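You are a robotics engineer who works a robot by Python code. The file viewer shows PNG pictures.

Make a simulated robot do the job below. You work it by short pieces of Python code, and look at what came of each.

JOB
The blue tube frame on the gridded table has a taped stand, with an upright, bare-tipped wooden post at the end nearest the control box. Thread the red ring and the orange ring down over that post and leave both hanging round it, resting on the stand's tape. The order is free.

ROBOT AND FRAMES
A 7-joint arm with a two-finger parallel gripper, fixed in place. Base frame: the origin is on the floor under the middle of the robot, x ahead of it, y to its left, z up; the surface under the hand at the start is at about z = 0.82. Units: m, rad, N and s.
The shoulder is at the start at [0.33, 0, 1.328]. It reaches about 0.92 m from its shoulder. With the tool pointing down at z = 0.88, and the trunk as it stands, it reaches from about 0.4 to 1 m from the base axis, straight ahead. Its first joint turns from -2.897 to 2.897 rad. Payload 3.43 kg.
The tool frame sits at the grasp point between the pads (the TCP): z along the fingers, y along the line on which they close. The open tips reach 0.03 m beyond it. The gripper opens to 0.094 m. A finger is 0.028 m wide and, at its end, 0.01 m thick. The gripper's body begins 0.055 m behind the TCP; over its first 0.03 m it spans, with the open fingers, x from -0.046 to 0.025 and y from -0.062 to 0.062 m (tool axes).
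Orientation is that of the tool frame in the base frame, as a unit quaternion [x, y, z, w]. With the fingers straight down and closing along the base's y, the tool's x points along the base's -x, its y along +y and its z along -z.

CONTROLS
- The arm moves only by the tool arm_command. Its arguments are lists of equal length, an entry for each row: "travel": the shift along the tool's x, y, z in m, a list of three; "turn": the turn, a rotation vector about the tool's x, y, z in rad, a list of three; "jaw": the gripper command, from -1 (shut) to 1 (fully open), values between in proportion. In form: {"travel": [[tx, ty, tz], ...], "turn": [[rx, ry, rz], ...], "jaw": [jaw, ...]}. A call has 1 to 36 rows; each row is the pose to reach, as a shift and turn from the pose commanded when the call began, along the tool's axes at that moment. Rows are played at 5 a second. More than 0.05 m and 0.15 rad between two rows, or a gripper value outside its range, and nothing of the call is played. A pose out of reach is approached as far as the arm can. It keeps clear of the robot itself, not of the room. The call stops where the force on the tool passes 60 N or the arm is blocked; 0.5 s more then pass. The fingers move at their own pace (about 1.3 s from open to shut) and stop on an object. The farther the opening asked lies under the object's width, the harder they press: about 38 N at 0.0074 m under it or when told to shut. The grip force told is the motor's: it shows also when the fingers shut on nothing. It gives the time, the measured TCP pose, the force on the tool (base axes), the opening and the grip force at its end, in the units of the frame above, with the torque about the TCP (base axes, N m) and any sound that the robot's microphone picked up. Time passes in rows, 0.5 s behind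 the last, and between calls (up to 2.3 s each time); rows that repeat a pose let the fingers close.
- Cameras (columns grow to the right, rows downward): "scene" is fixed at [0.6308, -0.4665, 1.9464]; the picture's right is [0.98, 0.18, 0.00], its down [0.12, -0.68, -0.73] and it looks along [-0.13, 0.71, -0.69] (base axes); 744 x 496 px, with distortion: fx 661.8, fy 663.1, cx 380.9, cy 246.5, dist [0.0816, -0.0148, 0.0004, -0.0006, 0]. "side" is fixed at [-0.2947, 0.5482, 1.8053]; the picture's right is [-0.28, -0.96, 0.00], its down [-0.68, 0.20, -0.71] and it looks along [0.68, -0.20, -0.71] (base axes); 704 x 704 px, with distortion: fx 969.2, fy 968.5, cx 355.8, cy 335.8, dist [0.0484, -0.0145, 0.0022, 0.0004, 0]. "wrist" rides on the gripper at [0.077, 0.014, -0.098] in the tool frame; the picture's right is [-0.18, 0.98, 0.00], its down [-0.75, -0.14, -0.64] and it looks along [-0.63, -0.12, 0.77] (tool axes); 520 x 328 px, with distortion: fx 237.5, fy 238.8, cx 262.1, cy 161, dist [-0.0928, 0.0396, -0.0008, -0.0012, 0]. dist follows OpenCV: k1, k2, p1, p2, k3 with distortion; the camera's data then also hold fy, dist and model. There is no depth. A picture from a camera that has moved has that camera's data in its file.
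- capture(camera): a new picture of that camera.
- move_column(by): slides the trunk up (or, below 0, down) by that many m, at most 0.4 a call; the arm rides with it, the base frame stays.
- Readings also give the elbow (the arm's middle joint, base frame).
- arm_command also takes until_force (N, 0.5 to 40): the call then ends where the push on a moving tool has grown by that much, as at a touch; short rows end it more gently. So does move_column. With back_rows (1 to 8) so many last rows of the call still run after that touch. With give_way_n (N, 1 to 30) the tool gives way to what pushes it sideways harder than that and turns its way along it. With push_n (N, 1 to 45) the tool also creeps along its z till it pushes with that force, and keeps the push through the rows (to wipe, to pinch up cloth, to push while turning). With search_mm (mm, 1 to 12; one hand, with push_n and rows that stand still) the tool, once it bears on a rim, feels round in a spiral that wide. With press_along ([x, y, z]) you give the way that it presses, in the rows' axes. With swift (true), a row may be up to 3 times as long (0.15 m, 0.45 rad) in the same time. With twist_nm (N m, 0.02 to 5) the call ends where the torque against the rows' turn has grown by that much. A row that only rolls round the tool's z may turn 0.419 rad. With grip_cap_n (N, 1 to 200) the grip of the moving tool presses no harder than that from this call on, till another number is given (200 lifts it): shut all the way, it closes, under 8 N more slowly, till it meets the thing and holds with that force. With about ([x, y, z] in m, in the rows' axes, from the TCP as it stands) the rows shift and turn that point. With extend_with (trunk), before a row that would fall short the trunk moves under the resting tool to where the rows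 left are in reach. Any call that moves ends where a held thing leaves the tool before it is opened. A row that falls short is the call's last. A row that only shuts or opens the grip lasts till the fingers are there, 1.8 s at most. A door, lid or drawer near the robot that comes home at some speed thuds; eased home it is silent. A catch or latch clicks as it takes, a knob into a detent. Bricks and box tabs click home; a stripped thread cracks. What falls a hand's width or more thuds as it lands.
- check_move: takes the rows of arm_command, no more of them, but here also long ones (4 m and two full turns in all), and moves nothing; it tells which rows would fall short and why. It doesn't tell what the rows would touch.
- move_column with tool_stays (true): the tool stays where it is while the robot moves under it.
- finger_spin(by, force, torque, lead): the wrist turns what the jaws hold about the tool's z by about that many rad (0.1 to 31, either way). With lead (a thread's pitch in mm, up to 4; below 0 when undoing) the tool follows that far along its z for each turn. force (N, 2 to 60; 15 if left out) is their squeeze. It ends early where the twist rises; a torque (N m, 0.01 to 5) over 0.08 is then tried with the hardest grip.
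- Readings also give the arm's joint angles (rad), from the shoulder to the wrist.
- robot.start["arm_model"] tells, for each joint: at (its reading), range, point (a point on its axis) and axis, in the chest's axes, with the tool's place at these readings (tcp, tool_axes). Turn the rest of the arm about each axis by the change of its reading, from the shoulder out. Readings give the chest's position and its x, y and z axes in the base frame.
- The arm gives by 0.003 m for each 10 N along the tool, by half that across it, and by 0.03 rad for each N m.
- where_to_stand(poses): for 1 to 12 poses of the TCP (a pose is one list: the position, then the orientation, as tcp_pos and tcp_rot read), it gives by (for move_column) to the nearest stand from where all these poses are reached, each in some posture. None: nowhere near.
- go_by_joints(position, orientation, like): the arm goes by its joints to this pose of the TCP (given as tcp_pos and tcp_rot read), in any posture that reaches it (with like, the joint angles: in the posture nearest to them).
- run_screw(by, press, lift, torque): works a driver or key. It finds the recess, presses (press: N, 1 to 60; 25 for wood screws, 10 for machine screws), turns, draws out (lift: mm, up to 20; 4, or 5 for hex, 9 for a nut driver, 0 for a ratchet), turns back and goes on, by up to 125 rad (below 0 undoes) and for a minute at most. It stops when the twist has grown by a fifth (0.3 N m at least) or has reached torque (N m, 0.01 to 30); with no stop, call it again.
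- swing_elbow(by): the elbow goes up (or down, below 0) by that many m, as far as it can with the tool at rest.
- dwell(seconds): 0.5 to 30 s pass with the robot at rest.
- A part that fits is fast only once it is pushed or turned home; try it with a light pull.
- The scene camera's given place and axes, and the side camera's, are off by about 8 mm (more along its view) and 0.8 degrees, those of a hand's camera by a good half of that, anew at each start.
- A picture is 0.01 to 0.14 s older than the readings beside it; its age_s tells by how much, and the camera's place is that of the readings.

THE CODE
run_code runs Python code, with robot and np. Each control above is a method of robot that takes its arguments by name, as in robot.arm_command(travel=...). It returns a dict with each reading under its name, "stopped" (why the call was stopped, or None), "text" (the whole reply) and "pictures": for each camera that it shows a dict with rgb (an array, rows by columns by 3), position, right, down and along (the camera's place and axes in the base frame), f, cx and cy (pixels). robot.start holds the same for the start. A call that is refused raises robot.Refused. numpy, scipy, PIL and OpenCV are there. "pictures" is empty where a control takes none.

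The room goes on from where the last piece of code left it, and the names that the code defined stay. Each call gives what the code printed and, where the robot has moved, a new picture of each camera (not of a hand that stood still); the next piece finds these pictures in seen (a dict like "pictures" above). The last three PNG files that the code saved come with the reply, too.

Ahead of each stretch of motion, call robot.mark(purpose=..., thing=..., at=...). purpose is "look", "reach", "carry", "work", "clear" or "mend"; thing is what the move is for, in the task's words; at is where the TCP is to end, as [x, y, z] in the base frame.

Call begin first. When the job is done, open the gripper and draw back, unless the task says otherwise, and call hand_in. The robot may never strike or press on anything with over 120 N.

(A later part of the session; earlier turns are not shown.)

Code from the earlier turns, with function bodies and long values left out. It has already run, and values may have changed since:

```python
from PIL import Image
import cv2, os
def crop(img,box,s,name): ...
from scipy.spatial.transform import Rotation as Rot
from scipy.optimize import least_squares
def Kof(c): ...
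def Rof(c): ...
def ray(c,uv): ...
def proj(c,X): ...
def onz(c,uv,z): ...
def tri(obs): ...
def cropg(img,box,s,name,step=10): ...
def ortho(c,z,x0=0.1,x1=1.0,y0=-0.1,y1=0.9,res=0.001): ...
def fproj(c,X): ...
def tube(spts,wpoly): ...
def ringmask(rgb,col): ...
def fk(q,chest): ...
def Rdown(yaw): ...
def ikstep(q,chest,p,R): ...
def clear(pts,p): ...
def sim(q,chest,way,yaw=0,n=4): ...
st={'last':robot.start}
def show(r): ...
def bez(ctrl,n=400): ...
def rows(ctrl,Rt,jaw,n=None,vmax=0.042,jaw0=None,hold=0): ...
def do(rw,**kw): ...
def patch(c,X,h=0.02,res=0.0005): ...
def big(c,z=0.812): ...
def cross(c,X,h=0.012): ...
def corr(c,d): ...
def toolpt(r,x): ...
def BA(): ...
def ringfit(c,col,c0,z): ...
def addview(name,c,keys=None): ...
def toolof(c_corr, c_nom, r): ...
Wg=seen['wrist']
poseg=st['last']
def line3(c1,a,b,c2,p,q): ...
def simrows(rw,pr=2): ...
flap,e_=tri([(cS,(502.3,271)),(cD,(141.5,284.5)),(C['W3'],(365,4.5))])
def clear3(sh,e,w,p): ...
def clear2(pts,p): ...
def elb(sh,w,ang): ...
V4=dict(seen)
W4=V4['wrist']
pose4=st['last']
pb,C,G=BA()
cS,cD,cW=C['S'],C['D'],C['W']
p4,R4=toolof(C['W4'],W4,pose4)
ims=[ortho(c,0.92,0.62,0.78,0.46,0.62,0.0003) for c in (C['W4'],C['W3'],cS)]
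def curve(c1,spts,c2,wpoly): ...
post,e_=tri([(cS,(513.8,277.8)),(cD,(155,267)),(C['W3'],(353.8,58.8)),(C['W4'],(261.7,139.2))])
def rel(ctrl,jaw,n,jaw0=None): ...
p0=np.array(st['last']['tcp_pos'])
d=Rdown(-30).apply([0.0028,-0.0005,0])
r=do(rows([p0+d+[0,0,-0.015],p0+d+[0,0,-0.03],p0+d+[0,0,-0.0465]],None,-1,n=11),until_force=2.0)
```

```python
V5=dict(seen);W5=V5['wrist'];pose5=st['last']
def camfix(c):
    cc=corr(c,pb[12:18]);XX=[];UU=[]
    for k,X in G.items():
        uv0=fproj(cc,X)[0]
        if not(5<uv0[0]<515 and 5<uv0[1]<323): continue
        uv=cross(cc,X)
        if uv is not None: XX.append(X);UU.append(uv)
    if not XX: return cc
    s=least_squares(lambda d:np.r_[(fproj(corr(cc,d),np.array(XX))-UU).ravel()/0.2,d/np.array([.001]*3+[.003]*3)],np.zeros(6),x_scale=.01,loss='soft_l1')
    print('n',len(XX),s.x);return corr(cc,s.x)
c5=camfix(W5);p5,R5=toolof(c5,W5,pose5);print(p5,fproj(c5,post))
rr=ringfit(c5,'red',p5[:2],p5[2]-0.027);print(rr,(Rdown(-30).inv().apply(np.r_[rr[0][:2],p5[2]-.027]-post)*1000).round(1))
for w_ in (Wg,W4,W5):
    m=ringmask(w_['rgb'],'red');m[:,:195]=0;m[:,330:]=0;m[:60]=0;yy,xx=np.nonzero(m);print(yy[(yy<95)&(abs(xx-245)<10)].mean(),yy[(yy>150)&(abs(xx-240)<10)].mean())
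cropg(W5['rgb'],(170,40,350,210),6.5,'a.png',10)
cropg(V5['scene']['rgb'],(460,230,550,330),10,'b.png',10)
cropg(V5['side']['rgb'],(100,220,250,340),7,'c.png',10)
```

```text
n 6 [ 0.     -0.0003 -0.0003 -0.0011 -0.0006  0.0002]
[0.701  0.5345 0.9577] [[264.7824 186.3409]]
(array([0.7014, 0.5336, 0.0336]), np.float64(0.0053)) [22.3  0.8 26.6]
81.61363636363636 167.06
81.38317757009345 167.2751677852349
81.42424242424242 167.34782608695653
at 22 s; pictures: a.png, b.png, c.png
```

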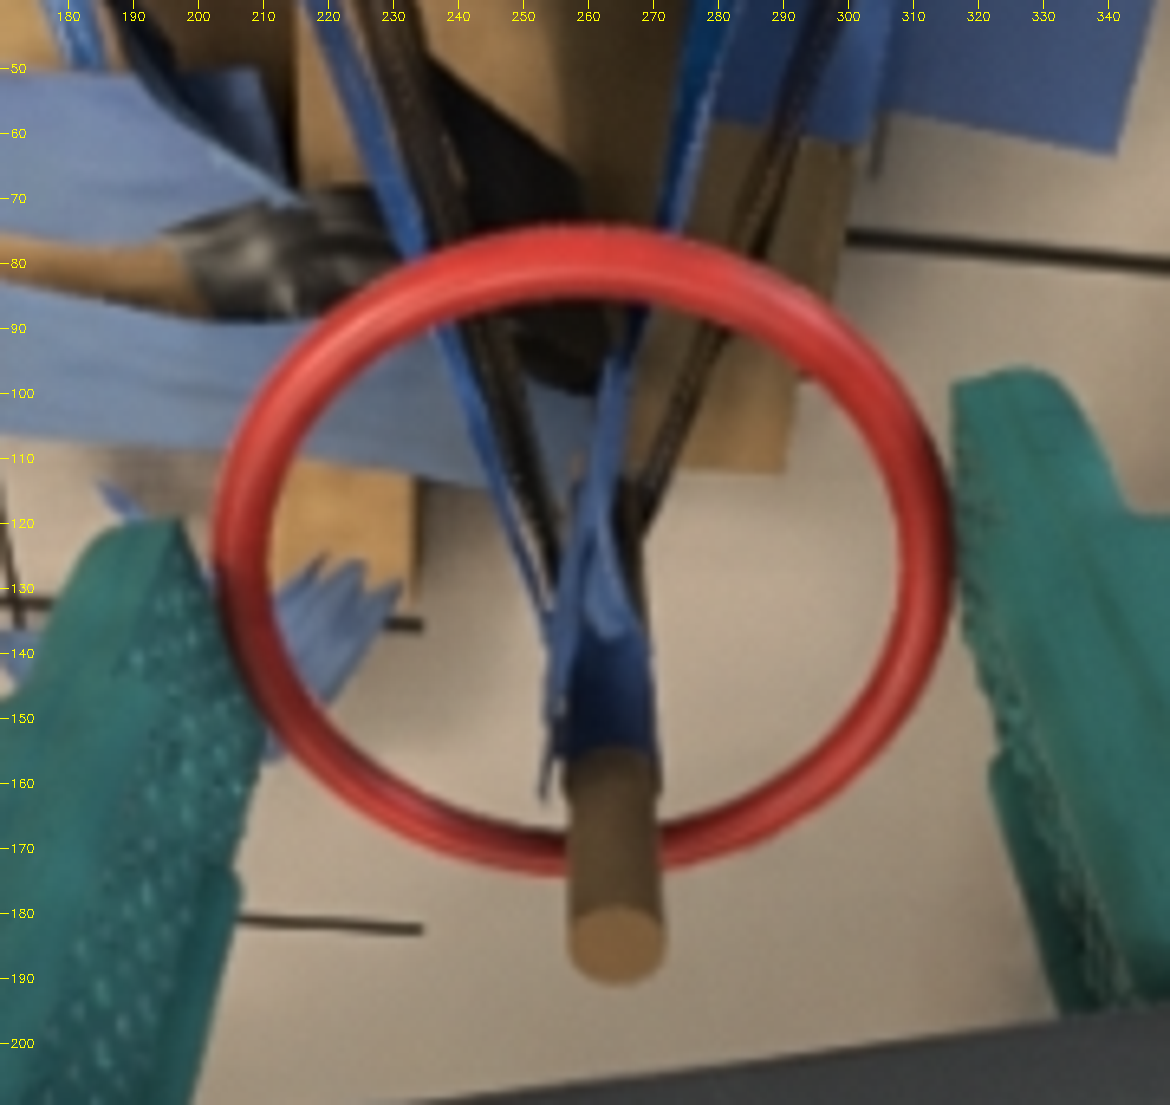

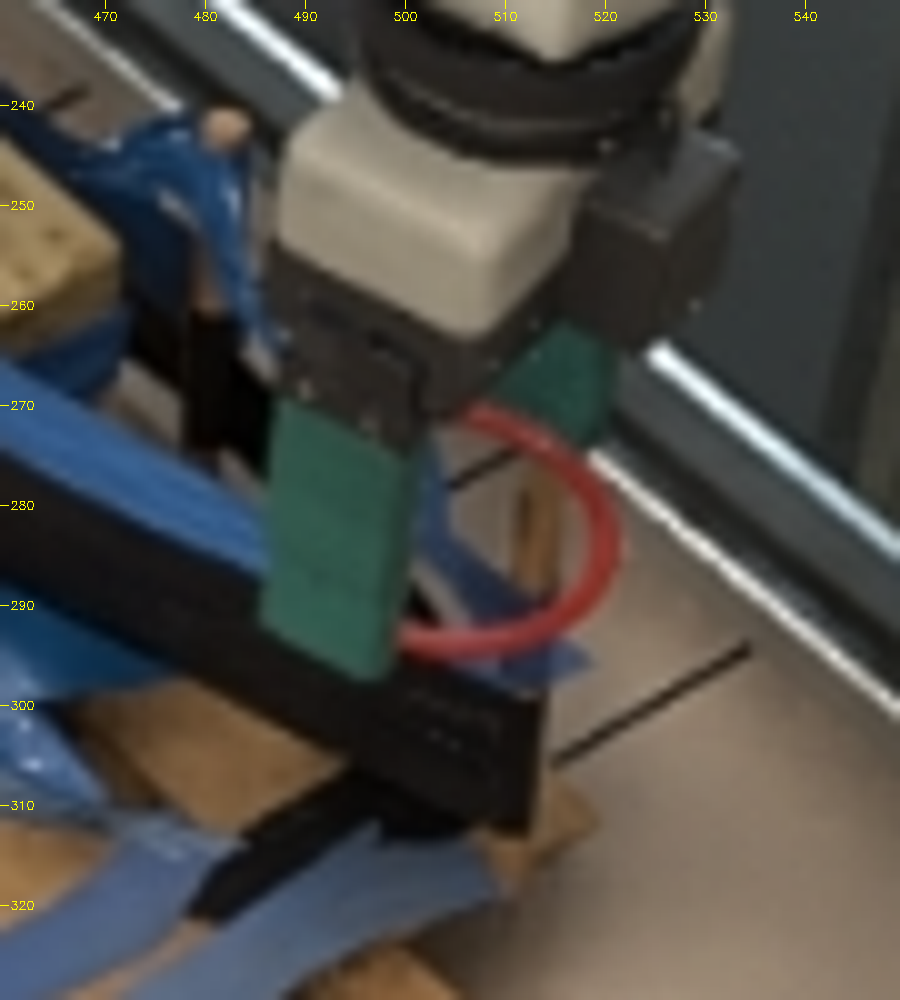

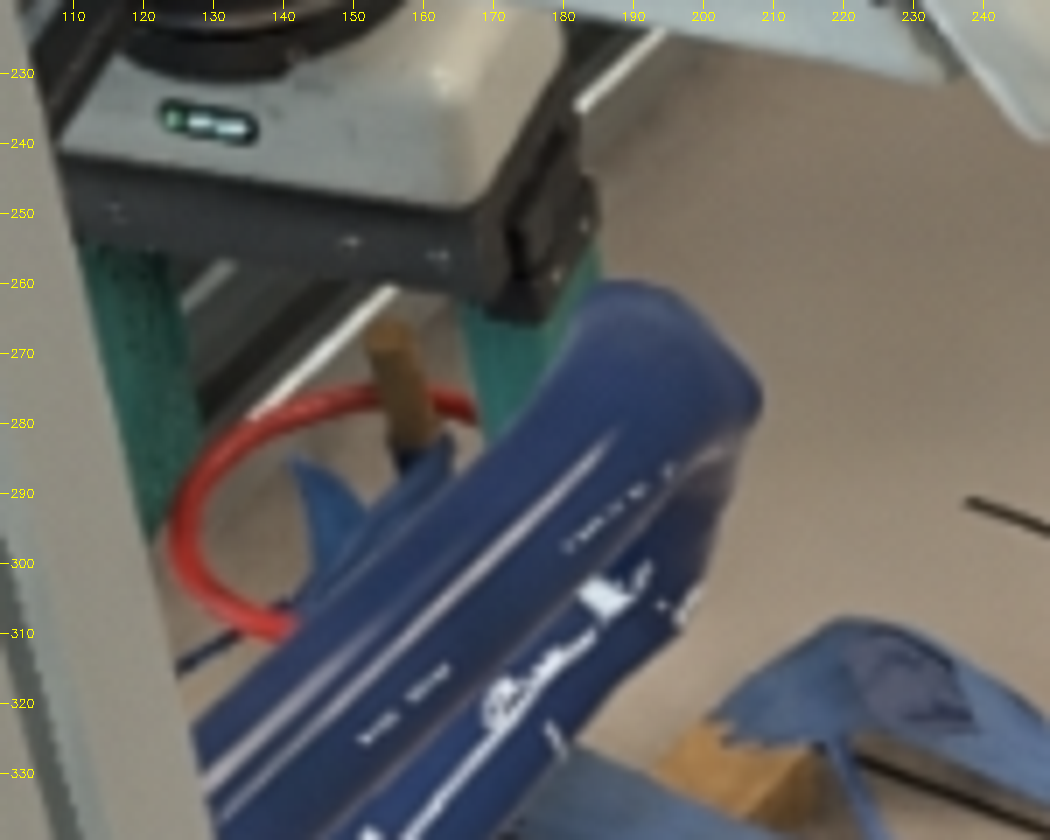

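```python
r=do(dict(travel=[[0,0,0.0015*(i+1)] for i in range(3)],turn=[[0,0,0]]*3,jaw=[-1]*3),until_force=2.0)
robot.mark(purpose='clear',thing='red ring',at=[0.702,0.534,1.015])
r=do(dict(travel=[[0,0,0]],turn=[[0,0,0]],jaw=[1]));print(r['text'])
```

```text
{'stopped': None, 'clock': 22.5, 'tcp_pos': [0.7014, 0.5347, 0.9539], 'tcp_rot': [0.258, 0.966, 0.003, -0.001], 'force': [0.3, -0.4, 1.1], 'gripper_width': 0.0732, 'grip_force': 14.3, 'joint angles': [-1.3, 1.199, 1.351, 0.499, -1.196, -1.342, 1.321], 'elbow': [0.4572, 0.3259, 1.2472], 'chest position': [0.3304, 0.0014, 1.3719]}
{'stopped': None, 'clock': 23.5, 'tcp_pos': [0.7016, 0.5348, 0.9535], 'tcp_rot': [0.258, 0.966, 0.003, -0.001], 'force': [0.1, 0.2, -0.7], 'gripper_width': 0.0937, 'grip_force': 0.0, 'joint angles': [-1.299, 1.199, 1.351, 0.496, -1.196, -1.342, 1.323], 'elbow': [0.4609, 0.3278, 1.2452], 'chest position': [0.3304, 0.0014, 1.3718]}
clock: 23.5
tcp_pos: [0.7016, 0.5348, 0.9535]
tcp_rot: [0.258, 0.966, 0.003, -0.001]
force: [0.1, 0.2, -0.7]
mean force: [-0.1, -0.42, 0.31]
moment: [-0.01, 0.0, -0.03]
gripper_width: 0.0937
grip_force: 0.0
joint angles: [-1.299, 1.199, 1.351, 0.496, -1.196, -1.342, 1.323]
elbow: [0.4609, 0.3278, 1.2452]
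joints allow a turn about the tool's z of: [1.571, -4.363]
trunk travel left (down, up): [-0.567, 0.043]
chest position: [0.3304, 0.0014, 1.3718]
chest axes: [[1.0, 0.0, -0.0002], [0.0, 1.0, -0.0002], [0.0002, 0.0002, 1.0]]
at 24 s; pictures: scene, wrist, side
```

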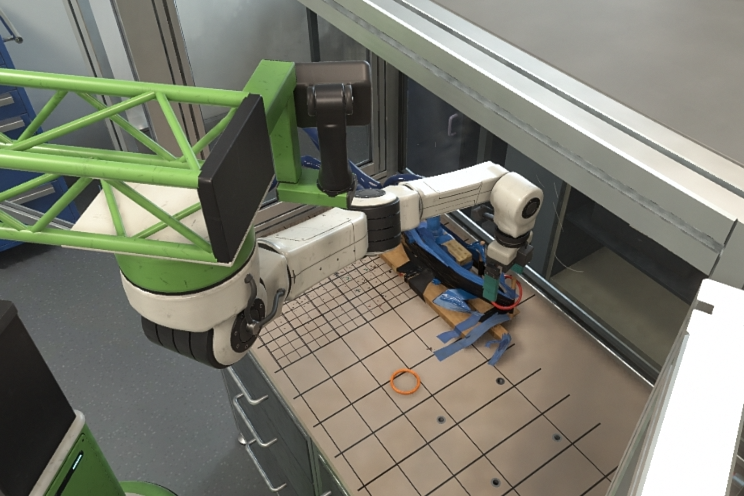

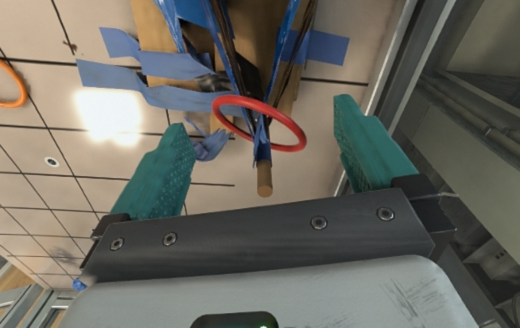

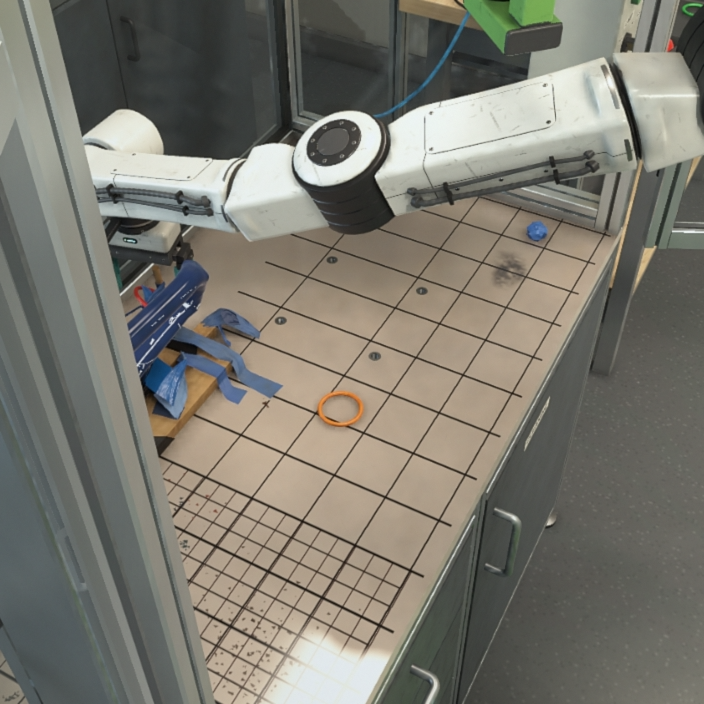

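```python
V6=dict(seen);W6=V6['wrist'];c6=camfix(W6)
from scipy.spatial import cKDTree
def circ(p,Rr,n=360):
    R=(Rdown(-30)*Rot.from_rotvec([p[3],p[4],0])).as_matrix();t=np.linspace(0,2*np.pi,n,endpoint=False)
    return p[:3]+Rr*(np.cos(t)[:,None]*R[:,0]+np.sin(t)[:,None]*R[:,1]),R[:,2]
def fit3(cams,col,Rr,p0,near=None):
    px=[]
    for c in cams:
        m=ringmask(c['rgb'],col);yy,xx=np.nonzero(m);q=np.c_[xx,yy].astype(float);sc=np.linalg.norm(c['position']-p0[:3])/c['f']
        if near is None: k=np.linalg.norm(q-fproj(c,p0[:3]),axis=1)*sc<0.06
        else: k=cKDTree(fproj(c,circ(p0,Rr)[0])).query(q)[0]*sc<near
        px.append((q[k],sc))
    def res(p):
        X=circ(p,Rr,1500)[0];return np.concatenate([cKDTree(fproj(c,X)).query(q)[0]*sc/np.sqrt(len(q)) for c,(q,sc) in zip(cams,px) if len(q)])
    s=least_squares(res,p0,x_scale=[.01]*3+[.3]*2,diff_step=None);X,nrm=circ(s.x,Rr)
    zc=s.x[2]-(nrm[:2]@(post[:2]-s.x[:2]))/nrm[2]
    print(col,'centre',s.x[:3],'tilt',np.degrees(np.arccos(abs(nrm[2]))).round(1),'rms',np.sqrt(2*s.cost/len(cams)).round(4),'post axis crosses ring plane at z',zc.round(4),'dist from centre',np.linalg.norm(np.r_[post[:2],zc]-s.x[:3]).round(4),'z range',X[:,2].min().round(4),X[:,2].max().round(4))
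    print((Rdown(-30).inv().apply(X[::20]-post)*1000).round(0).T)
    return s.x
cS6=corr(V6['scene'],pb[:6]);cD6=corr(V6['side'],pb[6:12])
red=fit3([c6,cS6,cD6],'red',0.034,np.array([0.712,0.527,0.905,-0.3,0.6]))
cropg(W6['rgb'],(170,40,350,210),6.5,'a.png',10)
cropg(V6['scene']['rgb'],(460,230,550,330),10,'b.png',10)
for v in ('S','D','W4'): print(v,ringfit(C[v],'orange',(0.523,0.325),0.8233))
rw=rows([[0.7016,0.5348,1.02],[0.700,0.525,1.035],[0.665,0.40,1.03],[0.535,0.325,0.96],[0.5235,0.3245,0.885]],Rdown(-30),1)
print(simrows(rw,1))
```

```text
n 5 [-0.0002 -0.0003 -0.0006 -0.0013 -0.0002  0.0017]
red centre [0.7069 0.5275 0.9065] tilt 42.7 rms 0.0018 post axis crosses ring plane at z 0.8982 dist from centre 0.0168 z range 0.8835 0.9296
[[ 44.  41.  34.  25.  15.   5.  -4. -11. -15. -15. -12.  -5.   4.  14.  24.  33.  40.  44.]
 [ -6.   4.  14.  22.  27.  28.  26.  21.  13.   3.  -8. -17. -25. -30. -32. -29. -24. -16.]
 [ 34.  30.  28.  29.  32.  38.  45.  53.  60.  67.  72.  74.  73.  70.  64.  57.  49.  41.]]
S (array([0.5228, 0.3236, 0.0277]), np.float64(0.0068))
D (array([0.5222, 0.3248, 0.0277]), np.float64(0.0071))
W4 (array([0.5237, 0.3256, 0.0275]), np.float64(0.006))
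0 [0.702 0.535 0.956] elbow [0.456 0.329 1.245] [-1.31  1.2   1.35  0.52 -1.2  -1.35  1.31] 0.04
1 [0.702 0.535 0.972] elbow [0.449 0.333 1.251] [-1.33  1.22  1.36  0.57 -1.2  -1.38  1.28] 0.04
2 [0.701 0.533 1.003] elbow [0.436 0.342 1.263] [-1.37  1.25  1.36  0.67 -1.21 -1.44  1.23] 0.041
3 [0.695 0.51  1.03 ] elbow [0.407 0.35  1.266] [-1.46  1.26  1.38  0.89 -1.21 -1.52  1.11] 0.037
4 [0.683 0.472 1.031] elbow [0.376 0.352 1.255] [-1.55  1.23  1.42  1.11 -1.2  -1.55  0.98] 0.03
5 [0.666 0.437 1.026] elbow [0.347 0.35  1.242] [-1.63  1.2   1.45  1.3  -1.18 -1.58  0.88] 0.031
6 [0.643 0.407 1.015] elbow [0.318 0.345 1.228] [-1.72  1.17  1.5   1.46 -1.16 -1.59  0.8 ] 0.033
7 [0.616 0.381 1.002] elbow [0.288 0.337 1.214] [-1.81  1.13  1.55  1.59 -1.13 -1.6   0.75] 0.037
8 [0.588 0.36  0.984] elbow [0.259 0.325 1.201] [-1.9   1.09  1.61  1.69 -1.09 -1.59  0.72] 0.042
9 [0.561 0.343 0.961] elbow [0.232 0.31  1.187] [-1.99  1.06  1.69  1.77 -1.05 -1.56  0.72] 0.045
10 [0.539 0.33  0.931] elbow [0.212 0.294 1.173] [-2.07  1.02  1.77  1.79 -0.99 -1.52  0.74] 0.049
11 [0.527 0.325 0.903] elbow [0.203 0.282 1.162] [-2.11  0.99  1.83  1.77 -0.95 -1.47  0.76] 0.057
12 [0.524 0.325 0.888] elbow [0.202 0.277 1.157] [-2.12  0.98  1.85  1.75 -0.94 -1.44  0.78] 0.06
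13 [0.524 0.325 0.885] elbow [0.202 0.277 1.156] [-2.13  0.98  1.85  1.74 -0.93 -1.44  0.78] 0.061
0.02985123043934365
at 24 s; pictures: a.png, b.png
```

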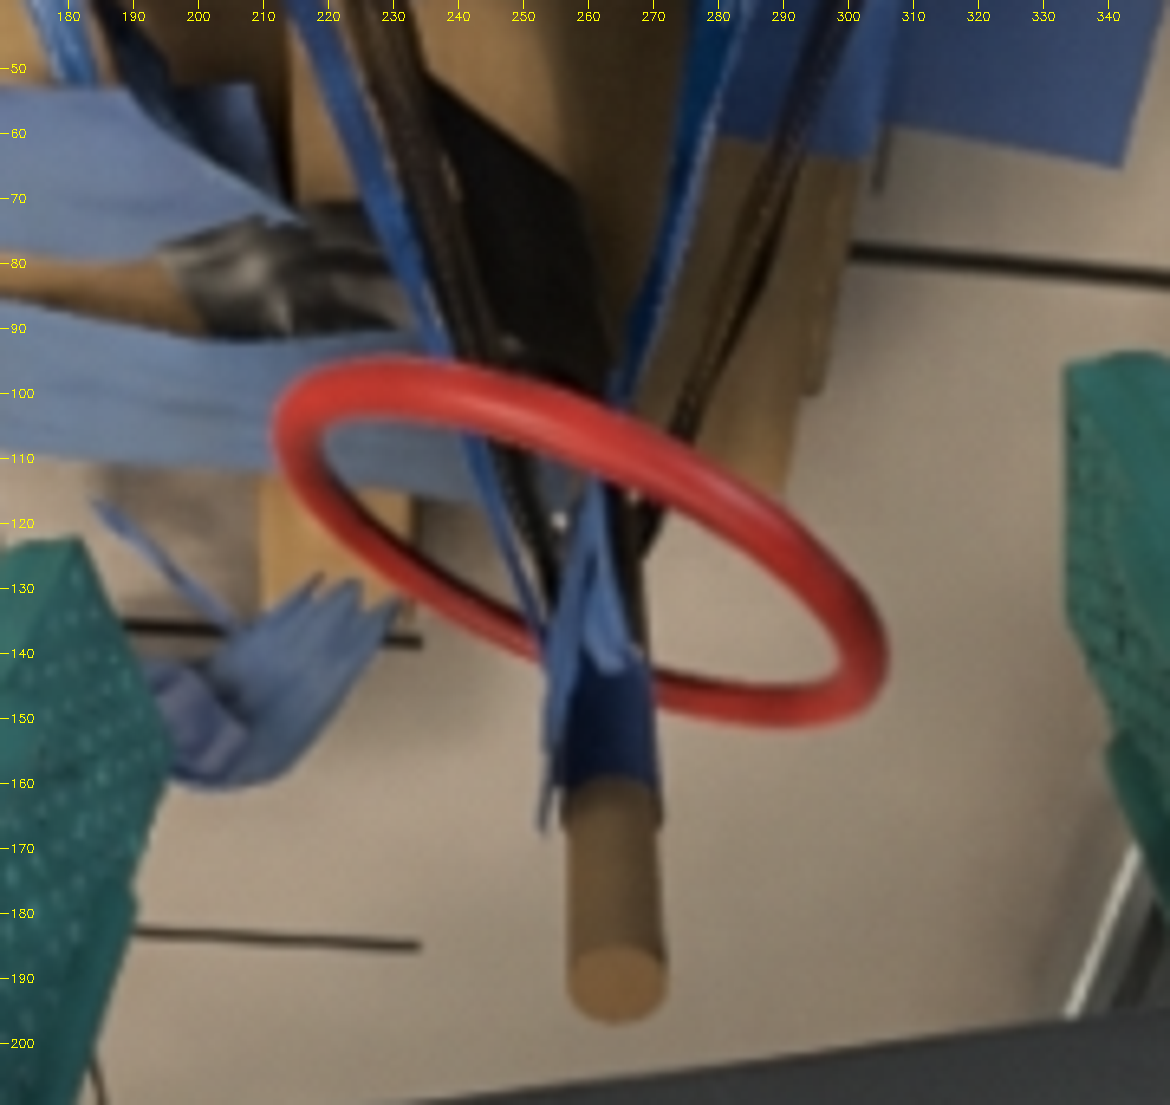

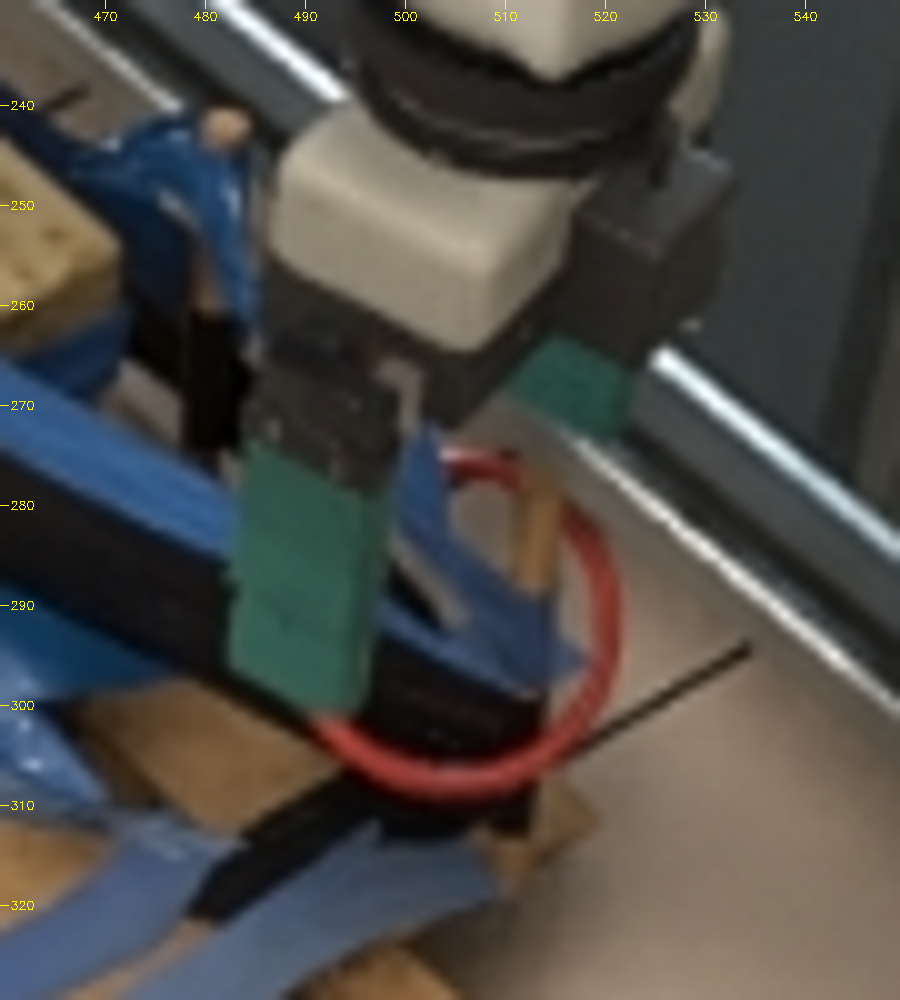

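```python
robot.mark(purpose='reach',thing='orange ring',at=[0.523,0.325,0.8505])
rw=rows([[0.7016,0.5348,1.02],[0.702,0.525,1.04],[0.685,0.38,1.035],[0.535,0.322,0.95],[0.523,0.325,0.866]],Rdown(-30),1,n=16)
m=simrows(rw,3);c=robot.check_move(**rw)['text'];print(m,c)
if m>0.028 and 'every row' in c: r=do(rw);print(r['text'])
```

```text
0 [0.702 0.535 0.956] elbow [0.457 0.328 1.245] [-1.31  1.2   1.35  0.52 -1.2  -1.35  1.31] 0.04
3 [0.701 0.524 1.026] elbow [0.423 0.347 1.269] [-1.41  1.27  1.37  0.78 -1.21 -1.49  1.17] 0.042
6 [0.675 0.42  1.028] elbow [0.351 0.35  1.241] [-1.62  1.2   1.46  1.34 -1.18 -1.59  0.83] 0.036
9 [0.599 0.354 0.983] elbow [0.27  0.327 1.2  ] [-1.87  1.09  1.61  1.69 -1.09 -1.59  0.7 ] 0.047
12 [0.533 0.326 0.903] elbow [0.209 0.286 1.163] [-2.09  1.    1.82  1.76 -0.96 -1.47  0.75] 0.057
15 [0.523 0.325 0.866] elbow [0.205 0.274 1.15 ] [-2.12  0.96  1.88  1.7  -0.92 -1.4   0.79] 0.064
0.035447188350502534 every row is in reach
{'stopped': None, 'clock': 27.3, 'tcp_pos': [0.5224, 0.324, 0.8654], 'tcp_rot': [0.258, 0.966, 0.0, 0.001], 'force': [-0.1, -0.3, -0.5], 'gripper_width': 0.0937, 'grip_force': 0.1, 'joint angles': [-2.105, 1.002, 1.906, 1.696, -0.949, -1.36, 0.763], 'elbow': [0.2054, 0.2809, 1.1605], 'chest position': [0.3303, 0.0003, 1.3719]}
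clock: 27.3
tcp_pos: [0.5224, 0.324, 0.8654]
tcp_rot: [0.258, 0.966, 0.0, 0.001]
force: [-0.1, -0.3, -0.5]
moment: [-0.02, -0.02, -0.01]
gripper_width: 0.0937
grip_force: 0.1
joint angles: [-2.105, 1.002, 1.906, 1.696, -0.949, -1.36, 0.763]
elbow: [0.2054, 0.2809, 1.1605]
joints allow a turn about the tool's z of: [2.443, -4.712]
trunk travel left (down, up): [-0.567, 0.043]
chest position: [0.3303, 0.0003, 1.3719]
chest axes: [[1.0, 0.0, -0.0001], [0.0, 1.0, -0.0001], [0.0001, 0.0001, 1.0]]
at 27 s; pictures: scene, wrist, side
```

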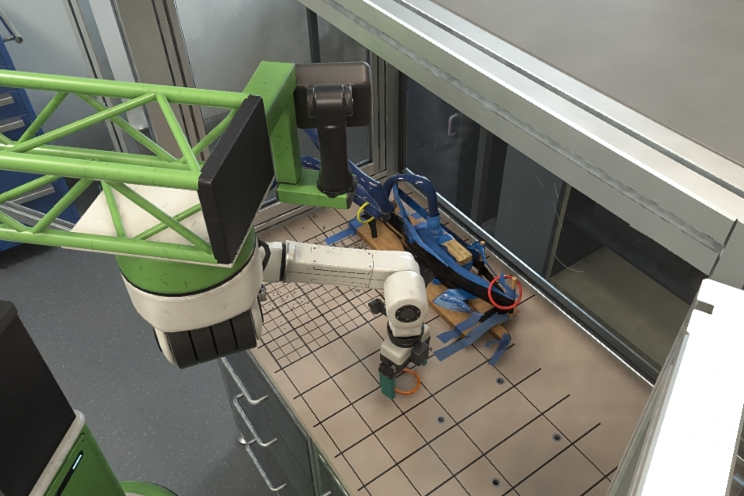

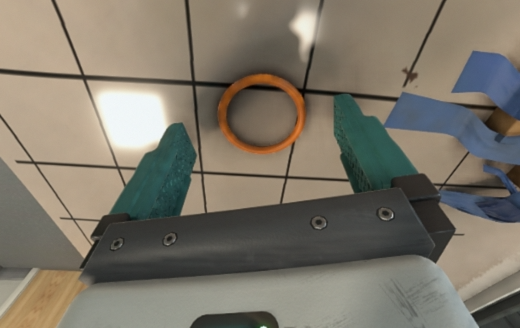

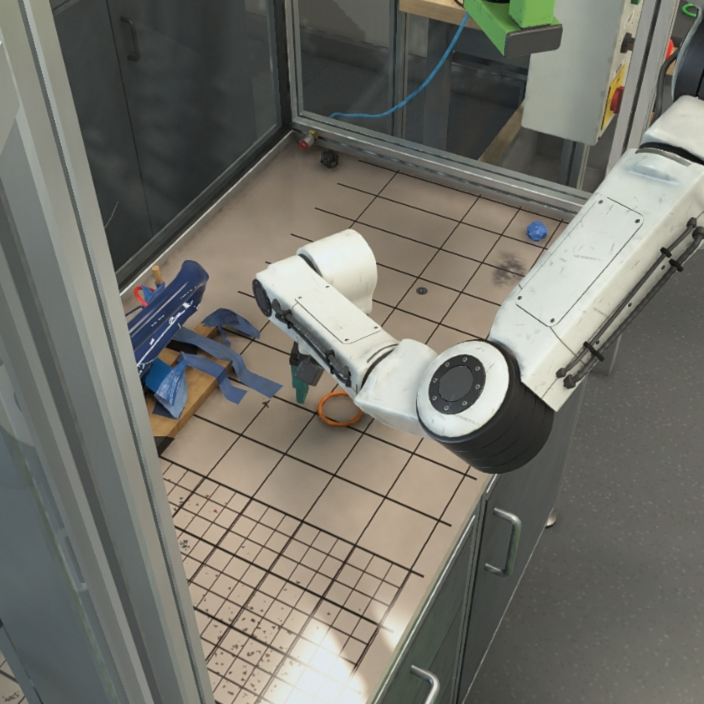

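```python
W7=seen['wrist'];c7=camfix(W7);p7,R7=toolof(c7,W7,st['last'])
rr=ringfit(c7,'orange',(0.523,0.325),0.8233);d=np.r_[rr[0][:2],0.8502]-p7;print(p7,rr,d)
if np.linalg.norm(d[:2])<0.006:
    p0=np.array(st['last']['tcp_pos'])
    r=do(rows([p0+d*[1,1,0.5],p0+d],None,1,n=5),until_force=3)
    r=do(dict(travel=[[0,0,0]],turn=[[0,0,0]],jaw=[-1]),grip_cap_n=15);print(r['text'])
```

```text
n 4 [-0.0007  0.0012 -0.0002  0.0006 -0.0007 -0.0004]
[0.5226 0.323  0.8664] (array([0.5226, 0.3247, 0.0278]), np.float64(0.0055)) [-0.      0.0017 -0.0162]
{'stopped': None, 'clock': 28.6, 'tcp_pos': [0.5223, 0.3264, 0.8518], 'tcp_rot': [0.258, 0.966, 0.0, 0.001], 'force': [0.1, -0.2, -0.4], 'gripper_width': 0.0937, 'grip_force': 0.0, 'joint angles': [-2.1, 0.983, 1.916, 1.653, -0.935, -1.33, 0.782], 'elbow': [0.2095, 0.2789, 1.1576], 'chest position': [0.3303, 0.0003, 1.3719]}
{'stopped': None, 'clock': 31.3, 'tcp_pos': [0.5224, 0.3263, 0.8521], 'tcp_rot': [0.258, 0.966, -0.001, 0.0], 'force': [-0.1, 0.6, 0.1], 'gripper_width': 0.0601, 'grip_force': 14.8, 'joint angles': [-2.098, 0.983, 1.916, 1.653, -0.937, -1.332, 0.784], 'elbow': [0.2095, 0.2789, 1.1576], 'chest position': [0.3303, 0.0003, 1.3719]}
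clock: 31.3
tcp_pos: [0.5224, 0.3263, 0.8521]
tcp_rot: [0.258, 0.966, -0.001, 0.0]
force: [-0.1, 0.6, 0.1]
mean force: [-0.02, -0.05, 0.34]
moment: [-0.02, -0.01, 0.0]
gripper_width: 0.0601
grip_force: 14.8
joint angles: [-2.098, 0.983, 1.916, 1.653, -0.937, -1.332, 0.784]
elbow: [0.2095, 0.2789, 1.1576]
joints allow a turn about the tool's z of: [2.443, -4.712]
trunk travel left (down, up): [-0.567, 0.043]
chest position: [0.3303, 0.0003, 1.3719]
chest axes: [[1.0, 0.0, 0.0], [0.0, 1.0, -0.0001], [0.0, 0.0001, 1.0]]
at 31 s; pictures: scene, wrist, side
```

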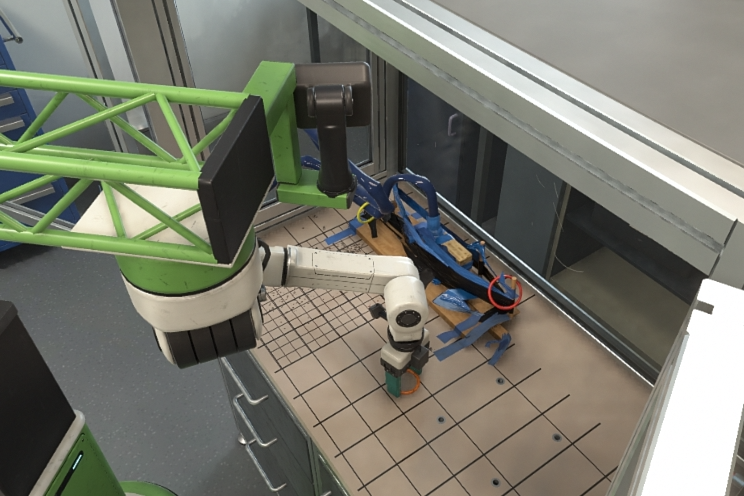

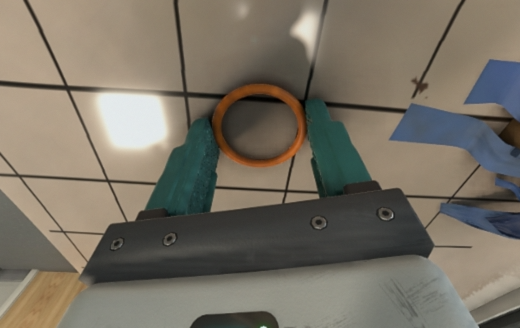

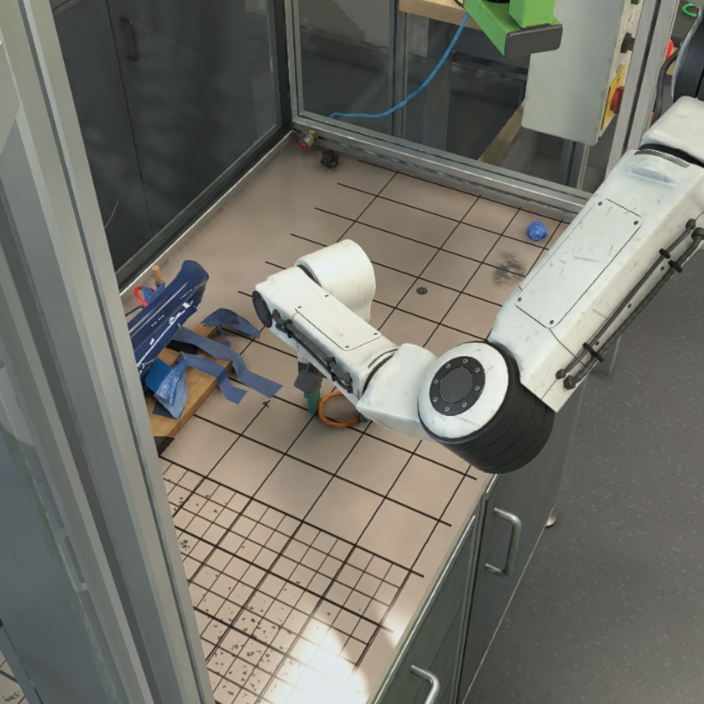

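```python
V8=dict(seen);W8=V8['wrist'];c8=camfix(W8);p8,R8=toolof(c8,W8,st['last']);print(p8)
cg=camfix(Wg);print(toolof(cg,Wg,poseg)[0])
def prof(c,col,c0,z):
    rr=ringfit(c,col,c0,z)[0];rs=np.arange(0.018,0.045,0.0001);out=[]
    for t in np.radians(np.arange(0,360,10)):
        X=np.c_[rr[0]+rs*np.cos(t),rr[1]+rs*np.sin(t),np.full_like(rs,z)];uv=fproj(c,X).astype(np.float32)
        v=cv2.remap(c['rgb'].astype(np.float32),uv[:,0][None],uv[:,1][None],cv2.INTER_LINEAR)[0];s=v[:,0]-v[:,2]
        k=np.nonzero(s>(s.max()+15)/2)[0];out.append((rs[k[0]],rs[k[-1]]))
    return rr,np.median(out,0)
print(prof(c7,'orange',(0.523,0.325),0.8233),prof(c8,'orange',(0.523,0.325),0.8233),prof(C['W2'],'red',(0.29,0.372),0.823))
cropg(W8['rgb'],(170,60,350,200),6.5,'a.png',10)
cropg(Wg['rgb'],(170,60,350,200),6.5,'b.png',10)
cropg(V8['scene']['rgb'],(460,240,550,330),10,'c.png',10)
```

```text
n 5 [-0.0013  0.0007  0.0002  0.     -0.0007 -0.0019]
[0.5221 0.3249 0.8524]
n 4 [ 0.0008  0.0001 -0.0016  0.0001 -0.0008 -0.001 ]
[0.2891 0.3751 0.8514]
(array([0.5226, 0.3247, 0.0278]), array([0.0248, 0.0306])) (array([0.5219, 0.3244, 0.0282]), array([0.025 , 0.0308])) (array([0.29  , 0.3725, 0.0338]), array([0.0311, 0.0365]))
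at 31 s; pictures: a.png, b.png, c.png
```

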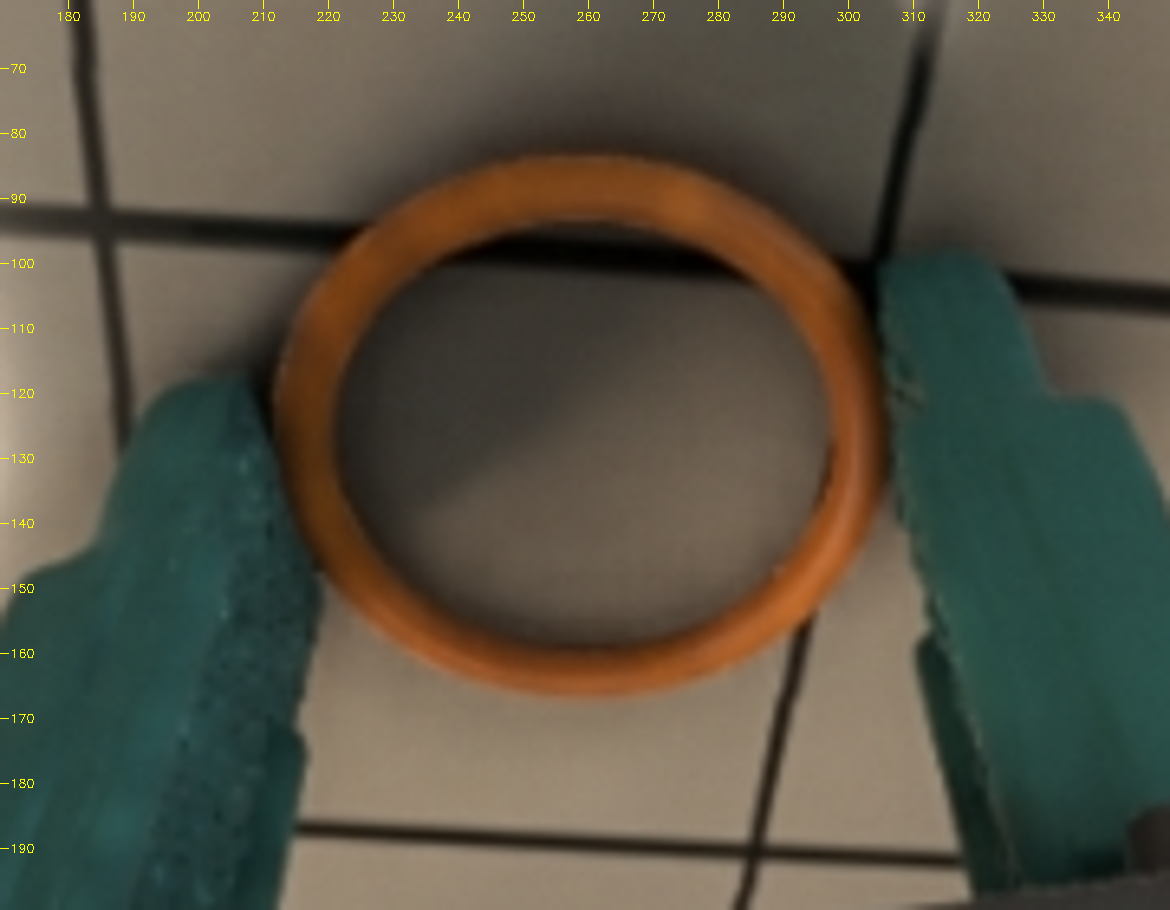

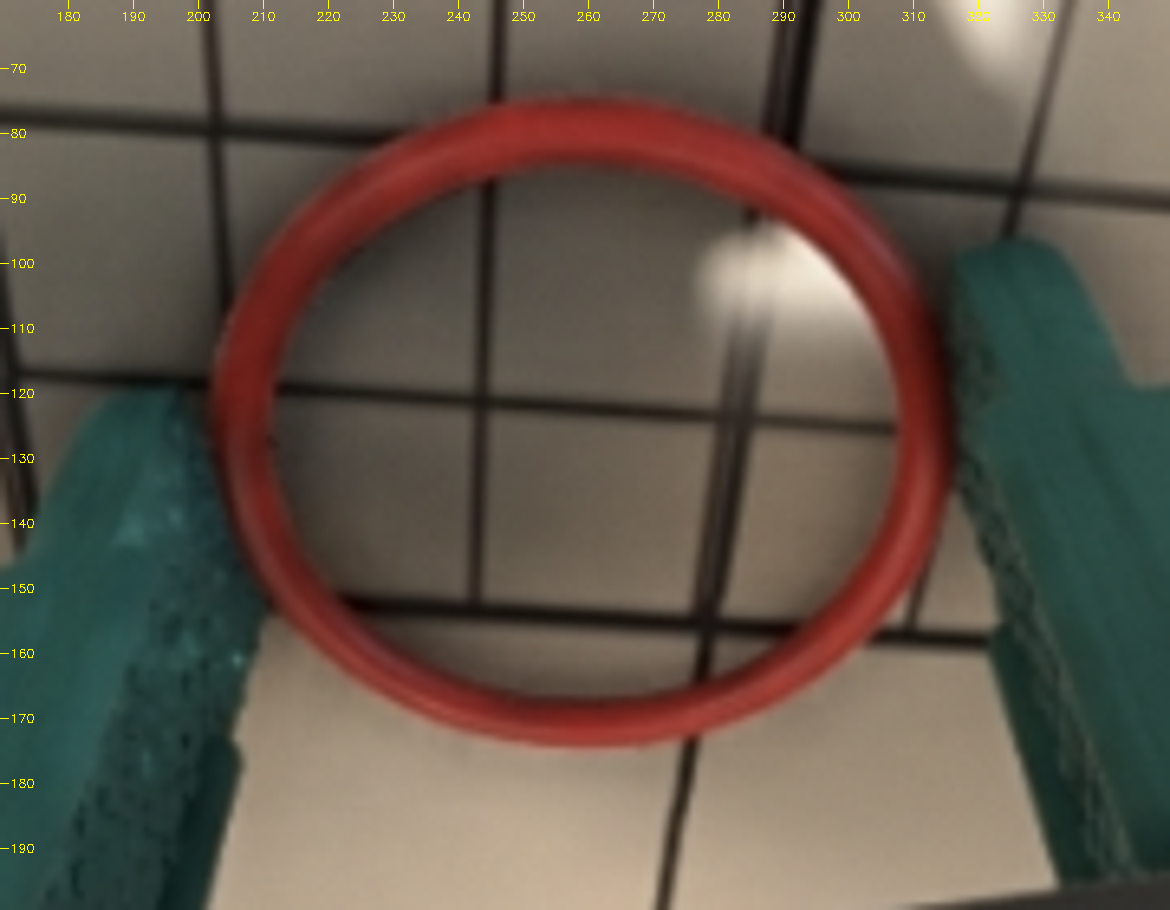

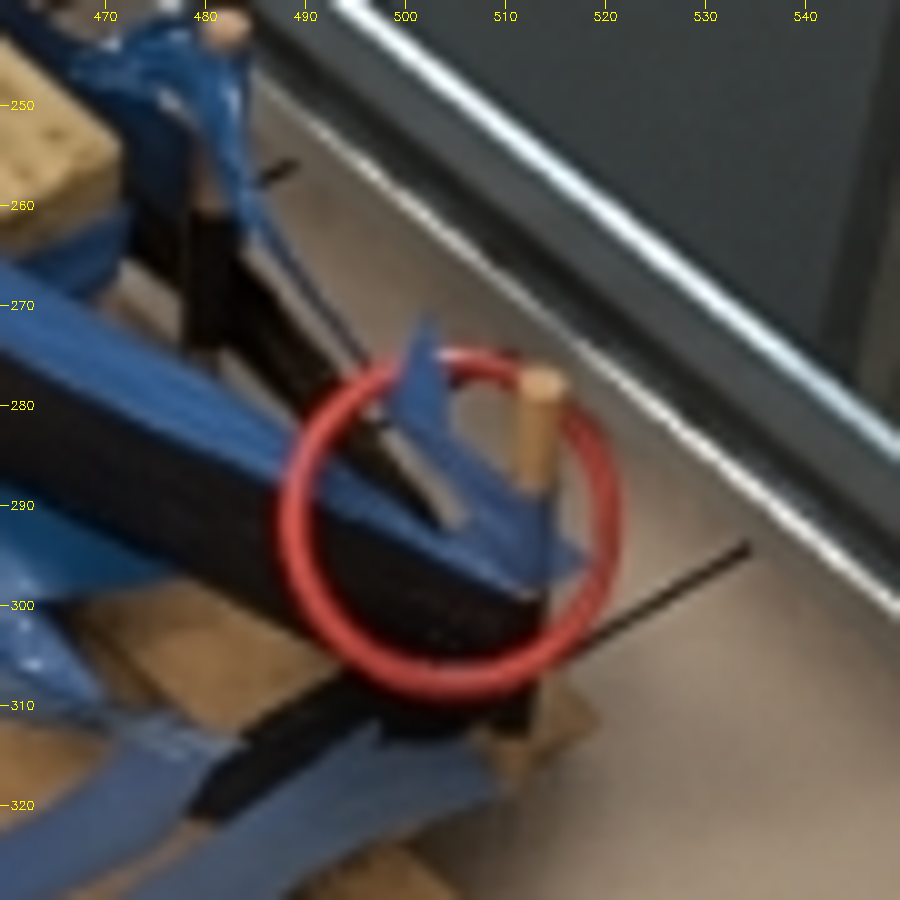

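```python
off=R8.inv().apply(np.array([0.5219,0.3244,0.8233])-p8);print(off)
tgt=post+Rdown(-30).apply([-0.0135,-0.001,0])-Rdown(-30).apply([off[0],off[1],0]);print(tgt)
robot.mark(purpose='carry',thing='orange ring',at=[float(tgt[0]),float(tgt[1]),0.961])
rw=rows([[0.526,0.325,0.93],[0.66,0.36,1.025],[tgt[0]-0.003,tgt[1]-0.02,1.035],[tgt[0],tgt[1],1.004]],Rdown(-30),-1,n=15)
m=simrows(rw,2);c=robot.check_move(**rw)['text'];print(m,c)
if m>0.03 and 'every row' in c: r=do(rw);print(r['text'])
```

```text
[-0.0001 -0.0006  0.0291]
[0.7317 0.5146 0.9573]
0 [0.523 0.326 0.854] elbow [0.209 0.279 1.157] [-2.1   0.99  1.91  1.66 -0.94 -1.34  0.78] 0.065
2 [0.53  0.327 0.891] elbow [0.21  0.29  1.171] [-2.08  1.03  1.87  1.73 -0.98 -1.41  0.74] 0.057
4 [0.565 0.339 0.947] elbow [0.237 0.313 1.192] [-1.97  1.08  1.74  1.74 -1.06 -1.5   0.7 ] 0.045
6 [0.614 0.363 0.987] elbow [0.285 0.334 1.213] [-1.82  1.13  1.61  1.62 -1.13 -1.55  0.7 ] 0.043
8 [0.663 0.403 1.013] elbow [0.337 0.347 1.236] [-1.66  1.19  1.52  1.41 -1.19 -1.56  0.78] 0.039
10 [0.704 0.455 1.025] elbow [0.392 0.349 1.257] [-1.5   1.24  1.44  1.1  -1.22 -1.53  0.94] 0.042
12 [0.729 0.505 1.014] elbow [0.448 0.338 1.268] [-1.34  1.27  1.39  0.72 -1.24 -1.46  1.15] 0.063
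14 [0.732 0.515 1.004] elbow [0.462 0.333 1.267] [-1.3   1.26  1.38  0.62 -1.24 -1.43  1.21] 0.068
0.036723841728718315 every row is in reach
{'stopped': None, 'clock': 34.8, 'tcp_pos': [0.7318, 0.5158, 1.0015], 'tcp_rot': [0.258, 0.966, -0.001, 0.0], 'force': [-0.3, -0.5, 0.4], 'gripper_width': 0.0601, 'grip_force': 15.0, 'joint angles': [-1.293, 1.255, 1.354, 0.616, -1.216, -1.433, 1.21], 'elbow': [0.462, 0.3324, 1.2626], 'chest position': [0.3304, 0.0003, 1.3722]}
clock: 34.8
tcp_pos: [0.7318, 0.5158, 1.0015]
tcp_rot: [0.258, 0.966, -0.001, 0.0]
force: [-0.3, -0.5, 0.4]
moment: [0.01, 0.03, -0.05]
gripper_width: 0.0601
grip_force: 15.0
joint angles: [-1.293, 1.255, 1.354, 0.616, -1.216, -1.433, 1.21]
elbow: [0.462, 0.3324, 1.2626]
joints allow a turn about the tool's z of: [1.745, -4.189]
trunk travel left (down, up): [-0.567, 0.043]
chest position: [0.3304, 0.0003, 1.3722]
chest axes: [[1.0, 0.0, -0.0002], [0.0, 1.0, -0.0002], [0.0002, 0.0002, 1.0]]
at 35 s; pictures: scene, wrist, side
```

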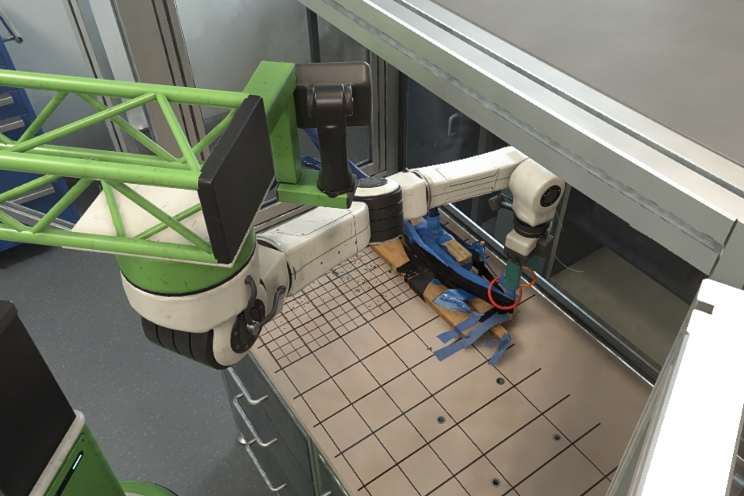

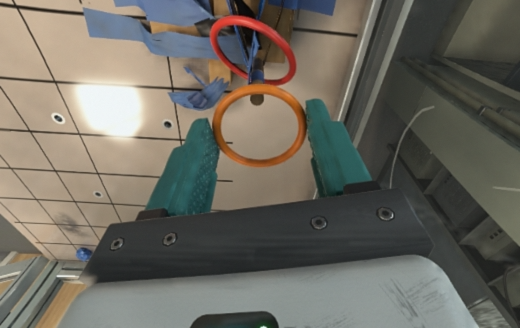

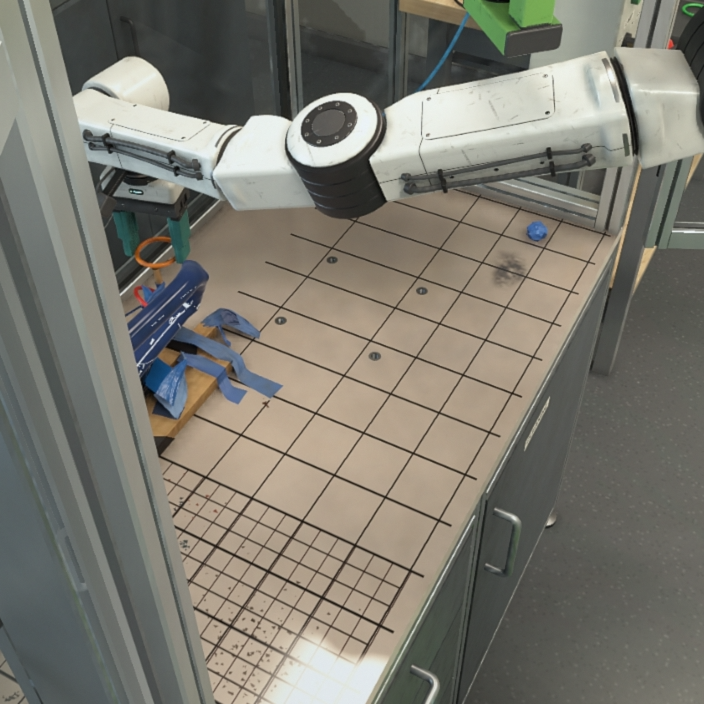

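```python
V9=dict(seen);W9=V9['wrist'];c9=camfix(W9);p9,R9=toolof(c9,W9,st['last']);print(p9,fproj(c9,post))
rr=ringfit(c9,'orange',p9[:2],p9[2]-0.029);rp=Rdown(-30).inv().apply(np.r_[rr[0][:2],p9[2]-.029]-post);print(rr,(rp*1000).round(1))
dt=np.array([-0.0135,-0.001,0.0245])-rp;print(dt)
if np.linalg.norm(dt[:2])<0.004 and abs(rr[0][2]-0.028)<0.001 and np.linalg.norm(fproj(c9,post)[0]-[257,100])<3:
    p0=np.array(st['last']['tcp_pos']);d=Rdown(-30).apply(dt)
    r=do(rows([p0+d*[1,1,0.25],p0+d*[1,1,0.6],p0+d],None,-1,n=10),until_force=2.0);print(r['text'])
```

```text
n 7 [-0.0009  0.0001 -0.0001 -0.0005  0.001   0.    ]
[0.7311 0.5151 1.0016] [[255.9535  99.186 ]]
(array([0.7313, 0.5143, 0.0286]), np.float64(0.0053)) [-13.2  -0.9 -15.3]
[-0.0003 -0.0001  0.0398]
{'stopped': None, 'clock': 37.0, 'tcp_pos': [0.7322, 0.5136, 0.9626], 'tcp_rot': [0.257, 0.966, -0.001, 0.0], 'force': [0.5, -0.2, 0.7], 'gripper_width': 0.0601, 'grip_force': 14.3, 'joint angles': [-1.243, 1.21, 1.333, 0.497, -1.196, -1.363, 1.269], 'elbow': [0.4817, 0.3203, 1.2503], 'chest position': [0.3305, 0.0003, 1.3722]}
clock: 37.0
tcp_pos: [0.7322, 0.5136, 0.9626]
tcp_rot: [0.257, 0.966, -0.001, 0.0]
force: [0.5, -0.2, 0.7]
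moment: [-0.01, 0.0, -0.03]
gripper_width: 0.0601
grip_force: 14.3
joint angles: [-1.243, 1.21, 1.333, 0.497, -1.196, -1.363, 1.269]
elbow: [0.4817, 0.3203, 1.2503]
joints allow a turn about the tool's z of: [1.745, -4.189]
trunk travel left (down, up): [-0.567, 0.043]
chest position: [0.3305, 0.0003, 1.3722]
chest axes: [[1.0, 0.0, -0.0002], [0.0, 1.0, -0.0002], [0.0002, 0.0002, 1.0]]
at 37 s; pictures: scene, wrist, side
```

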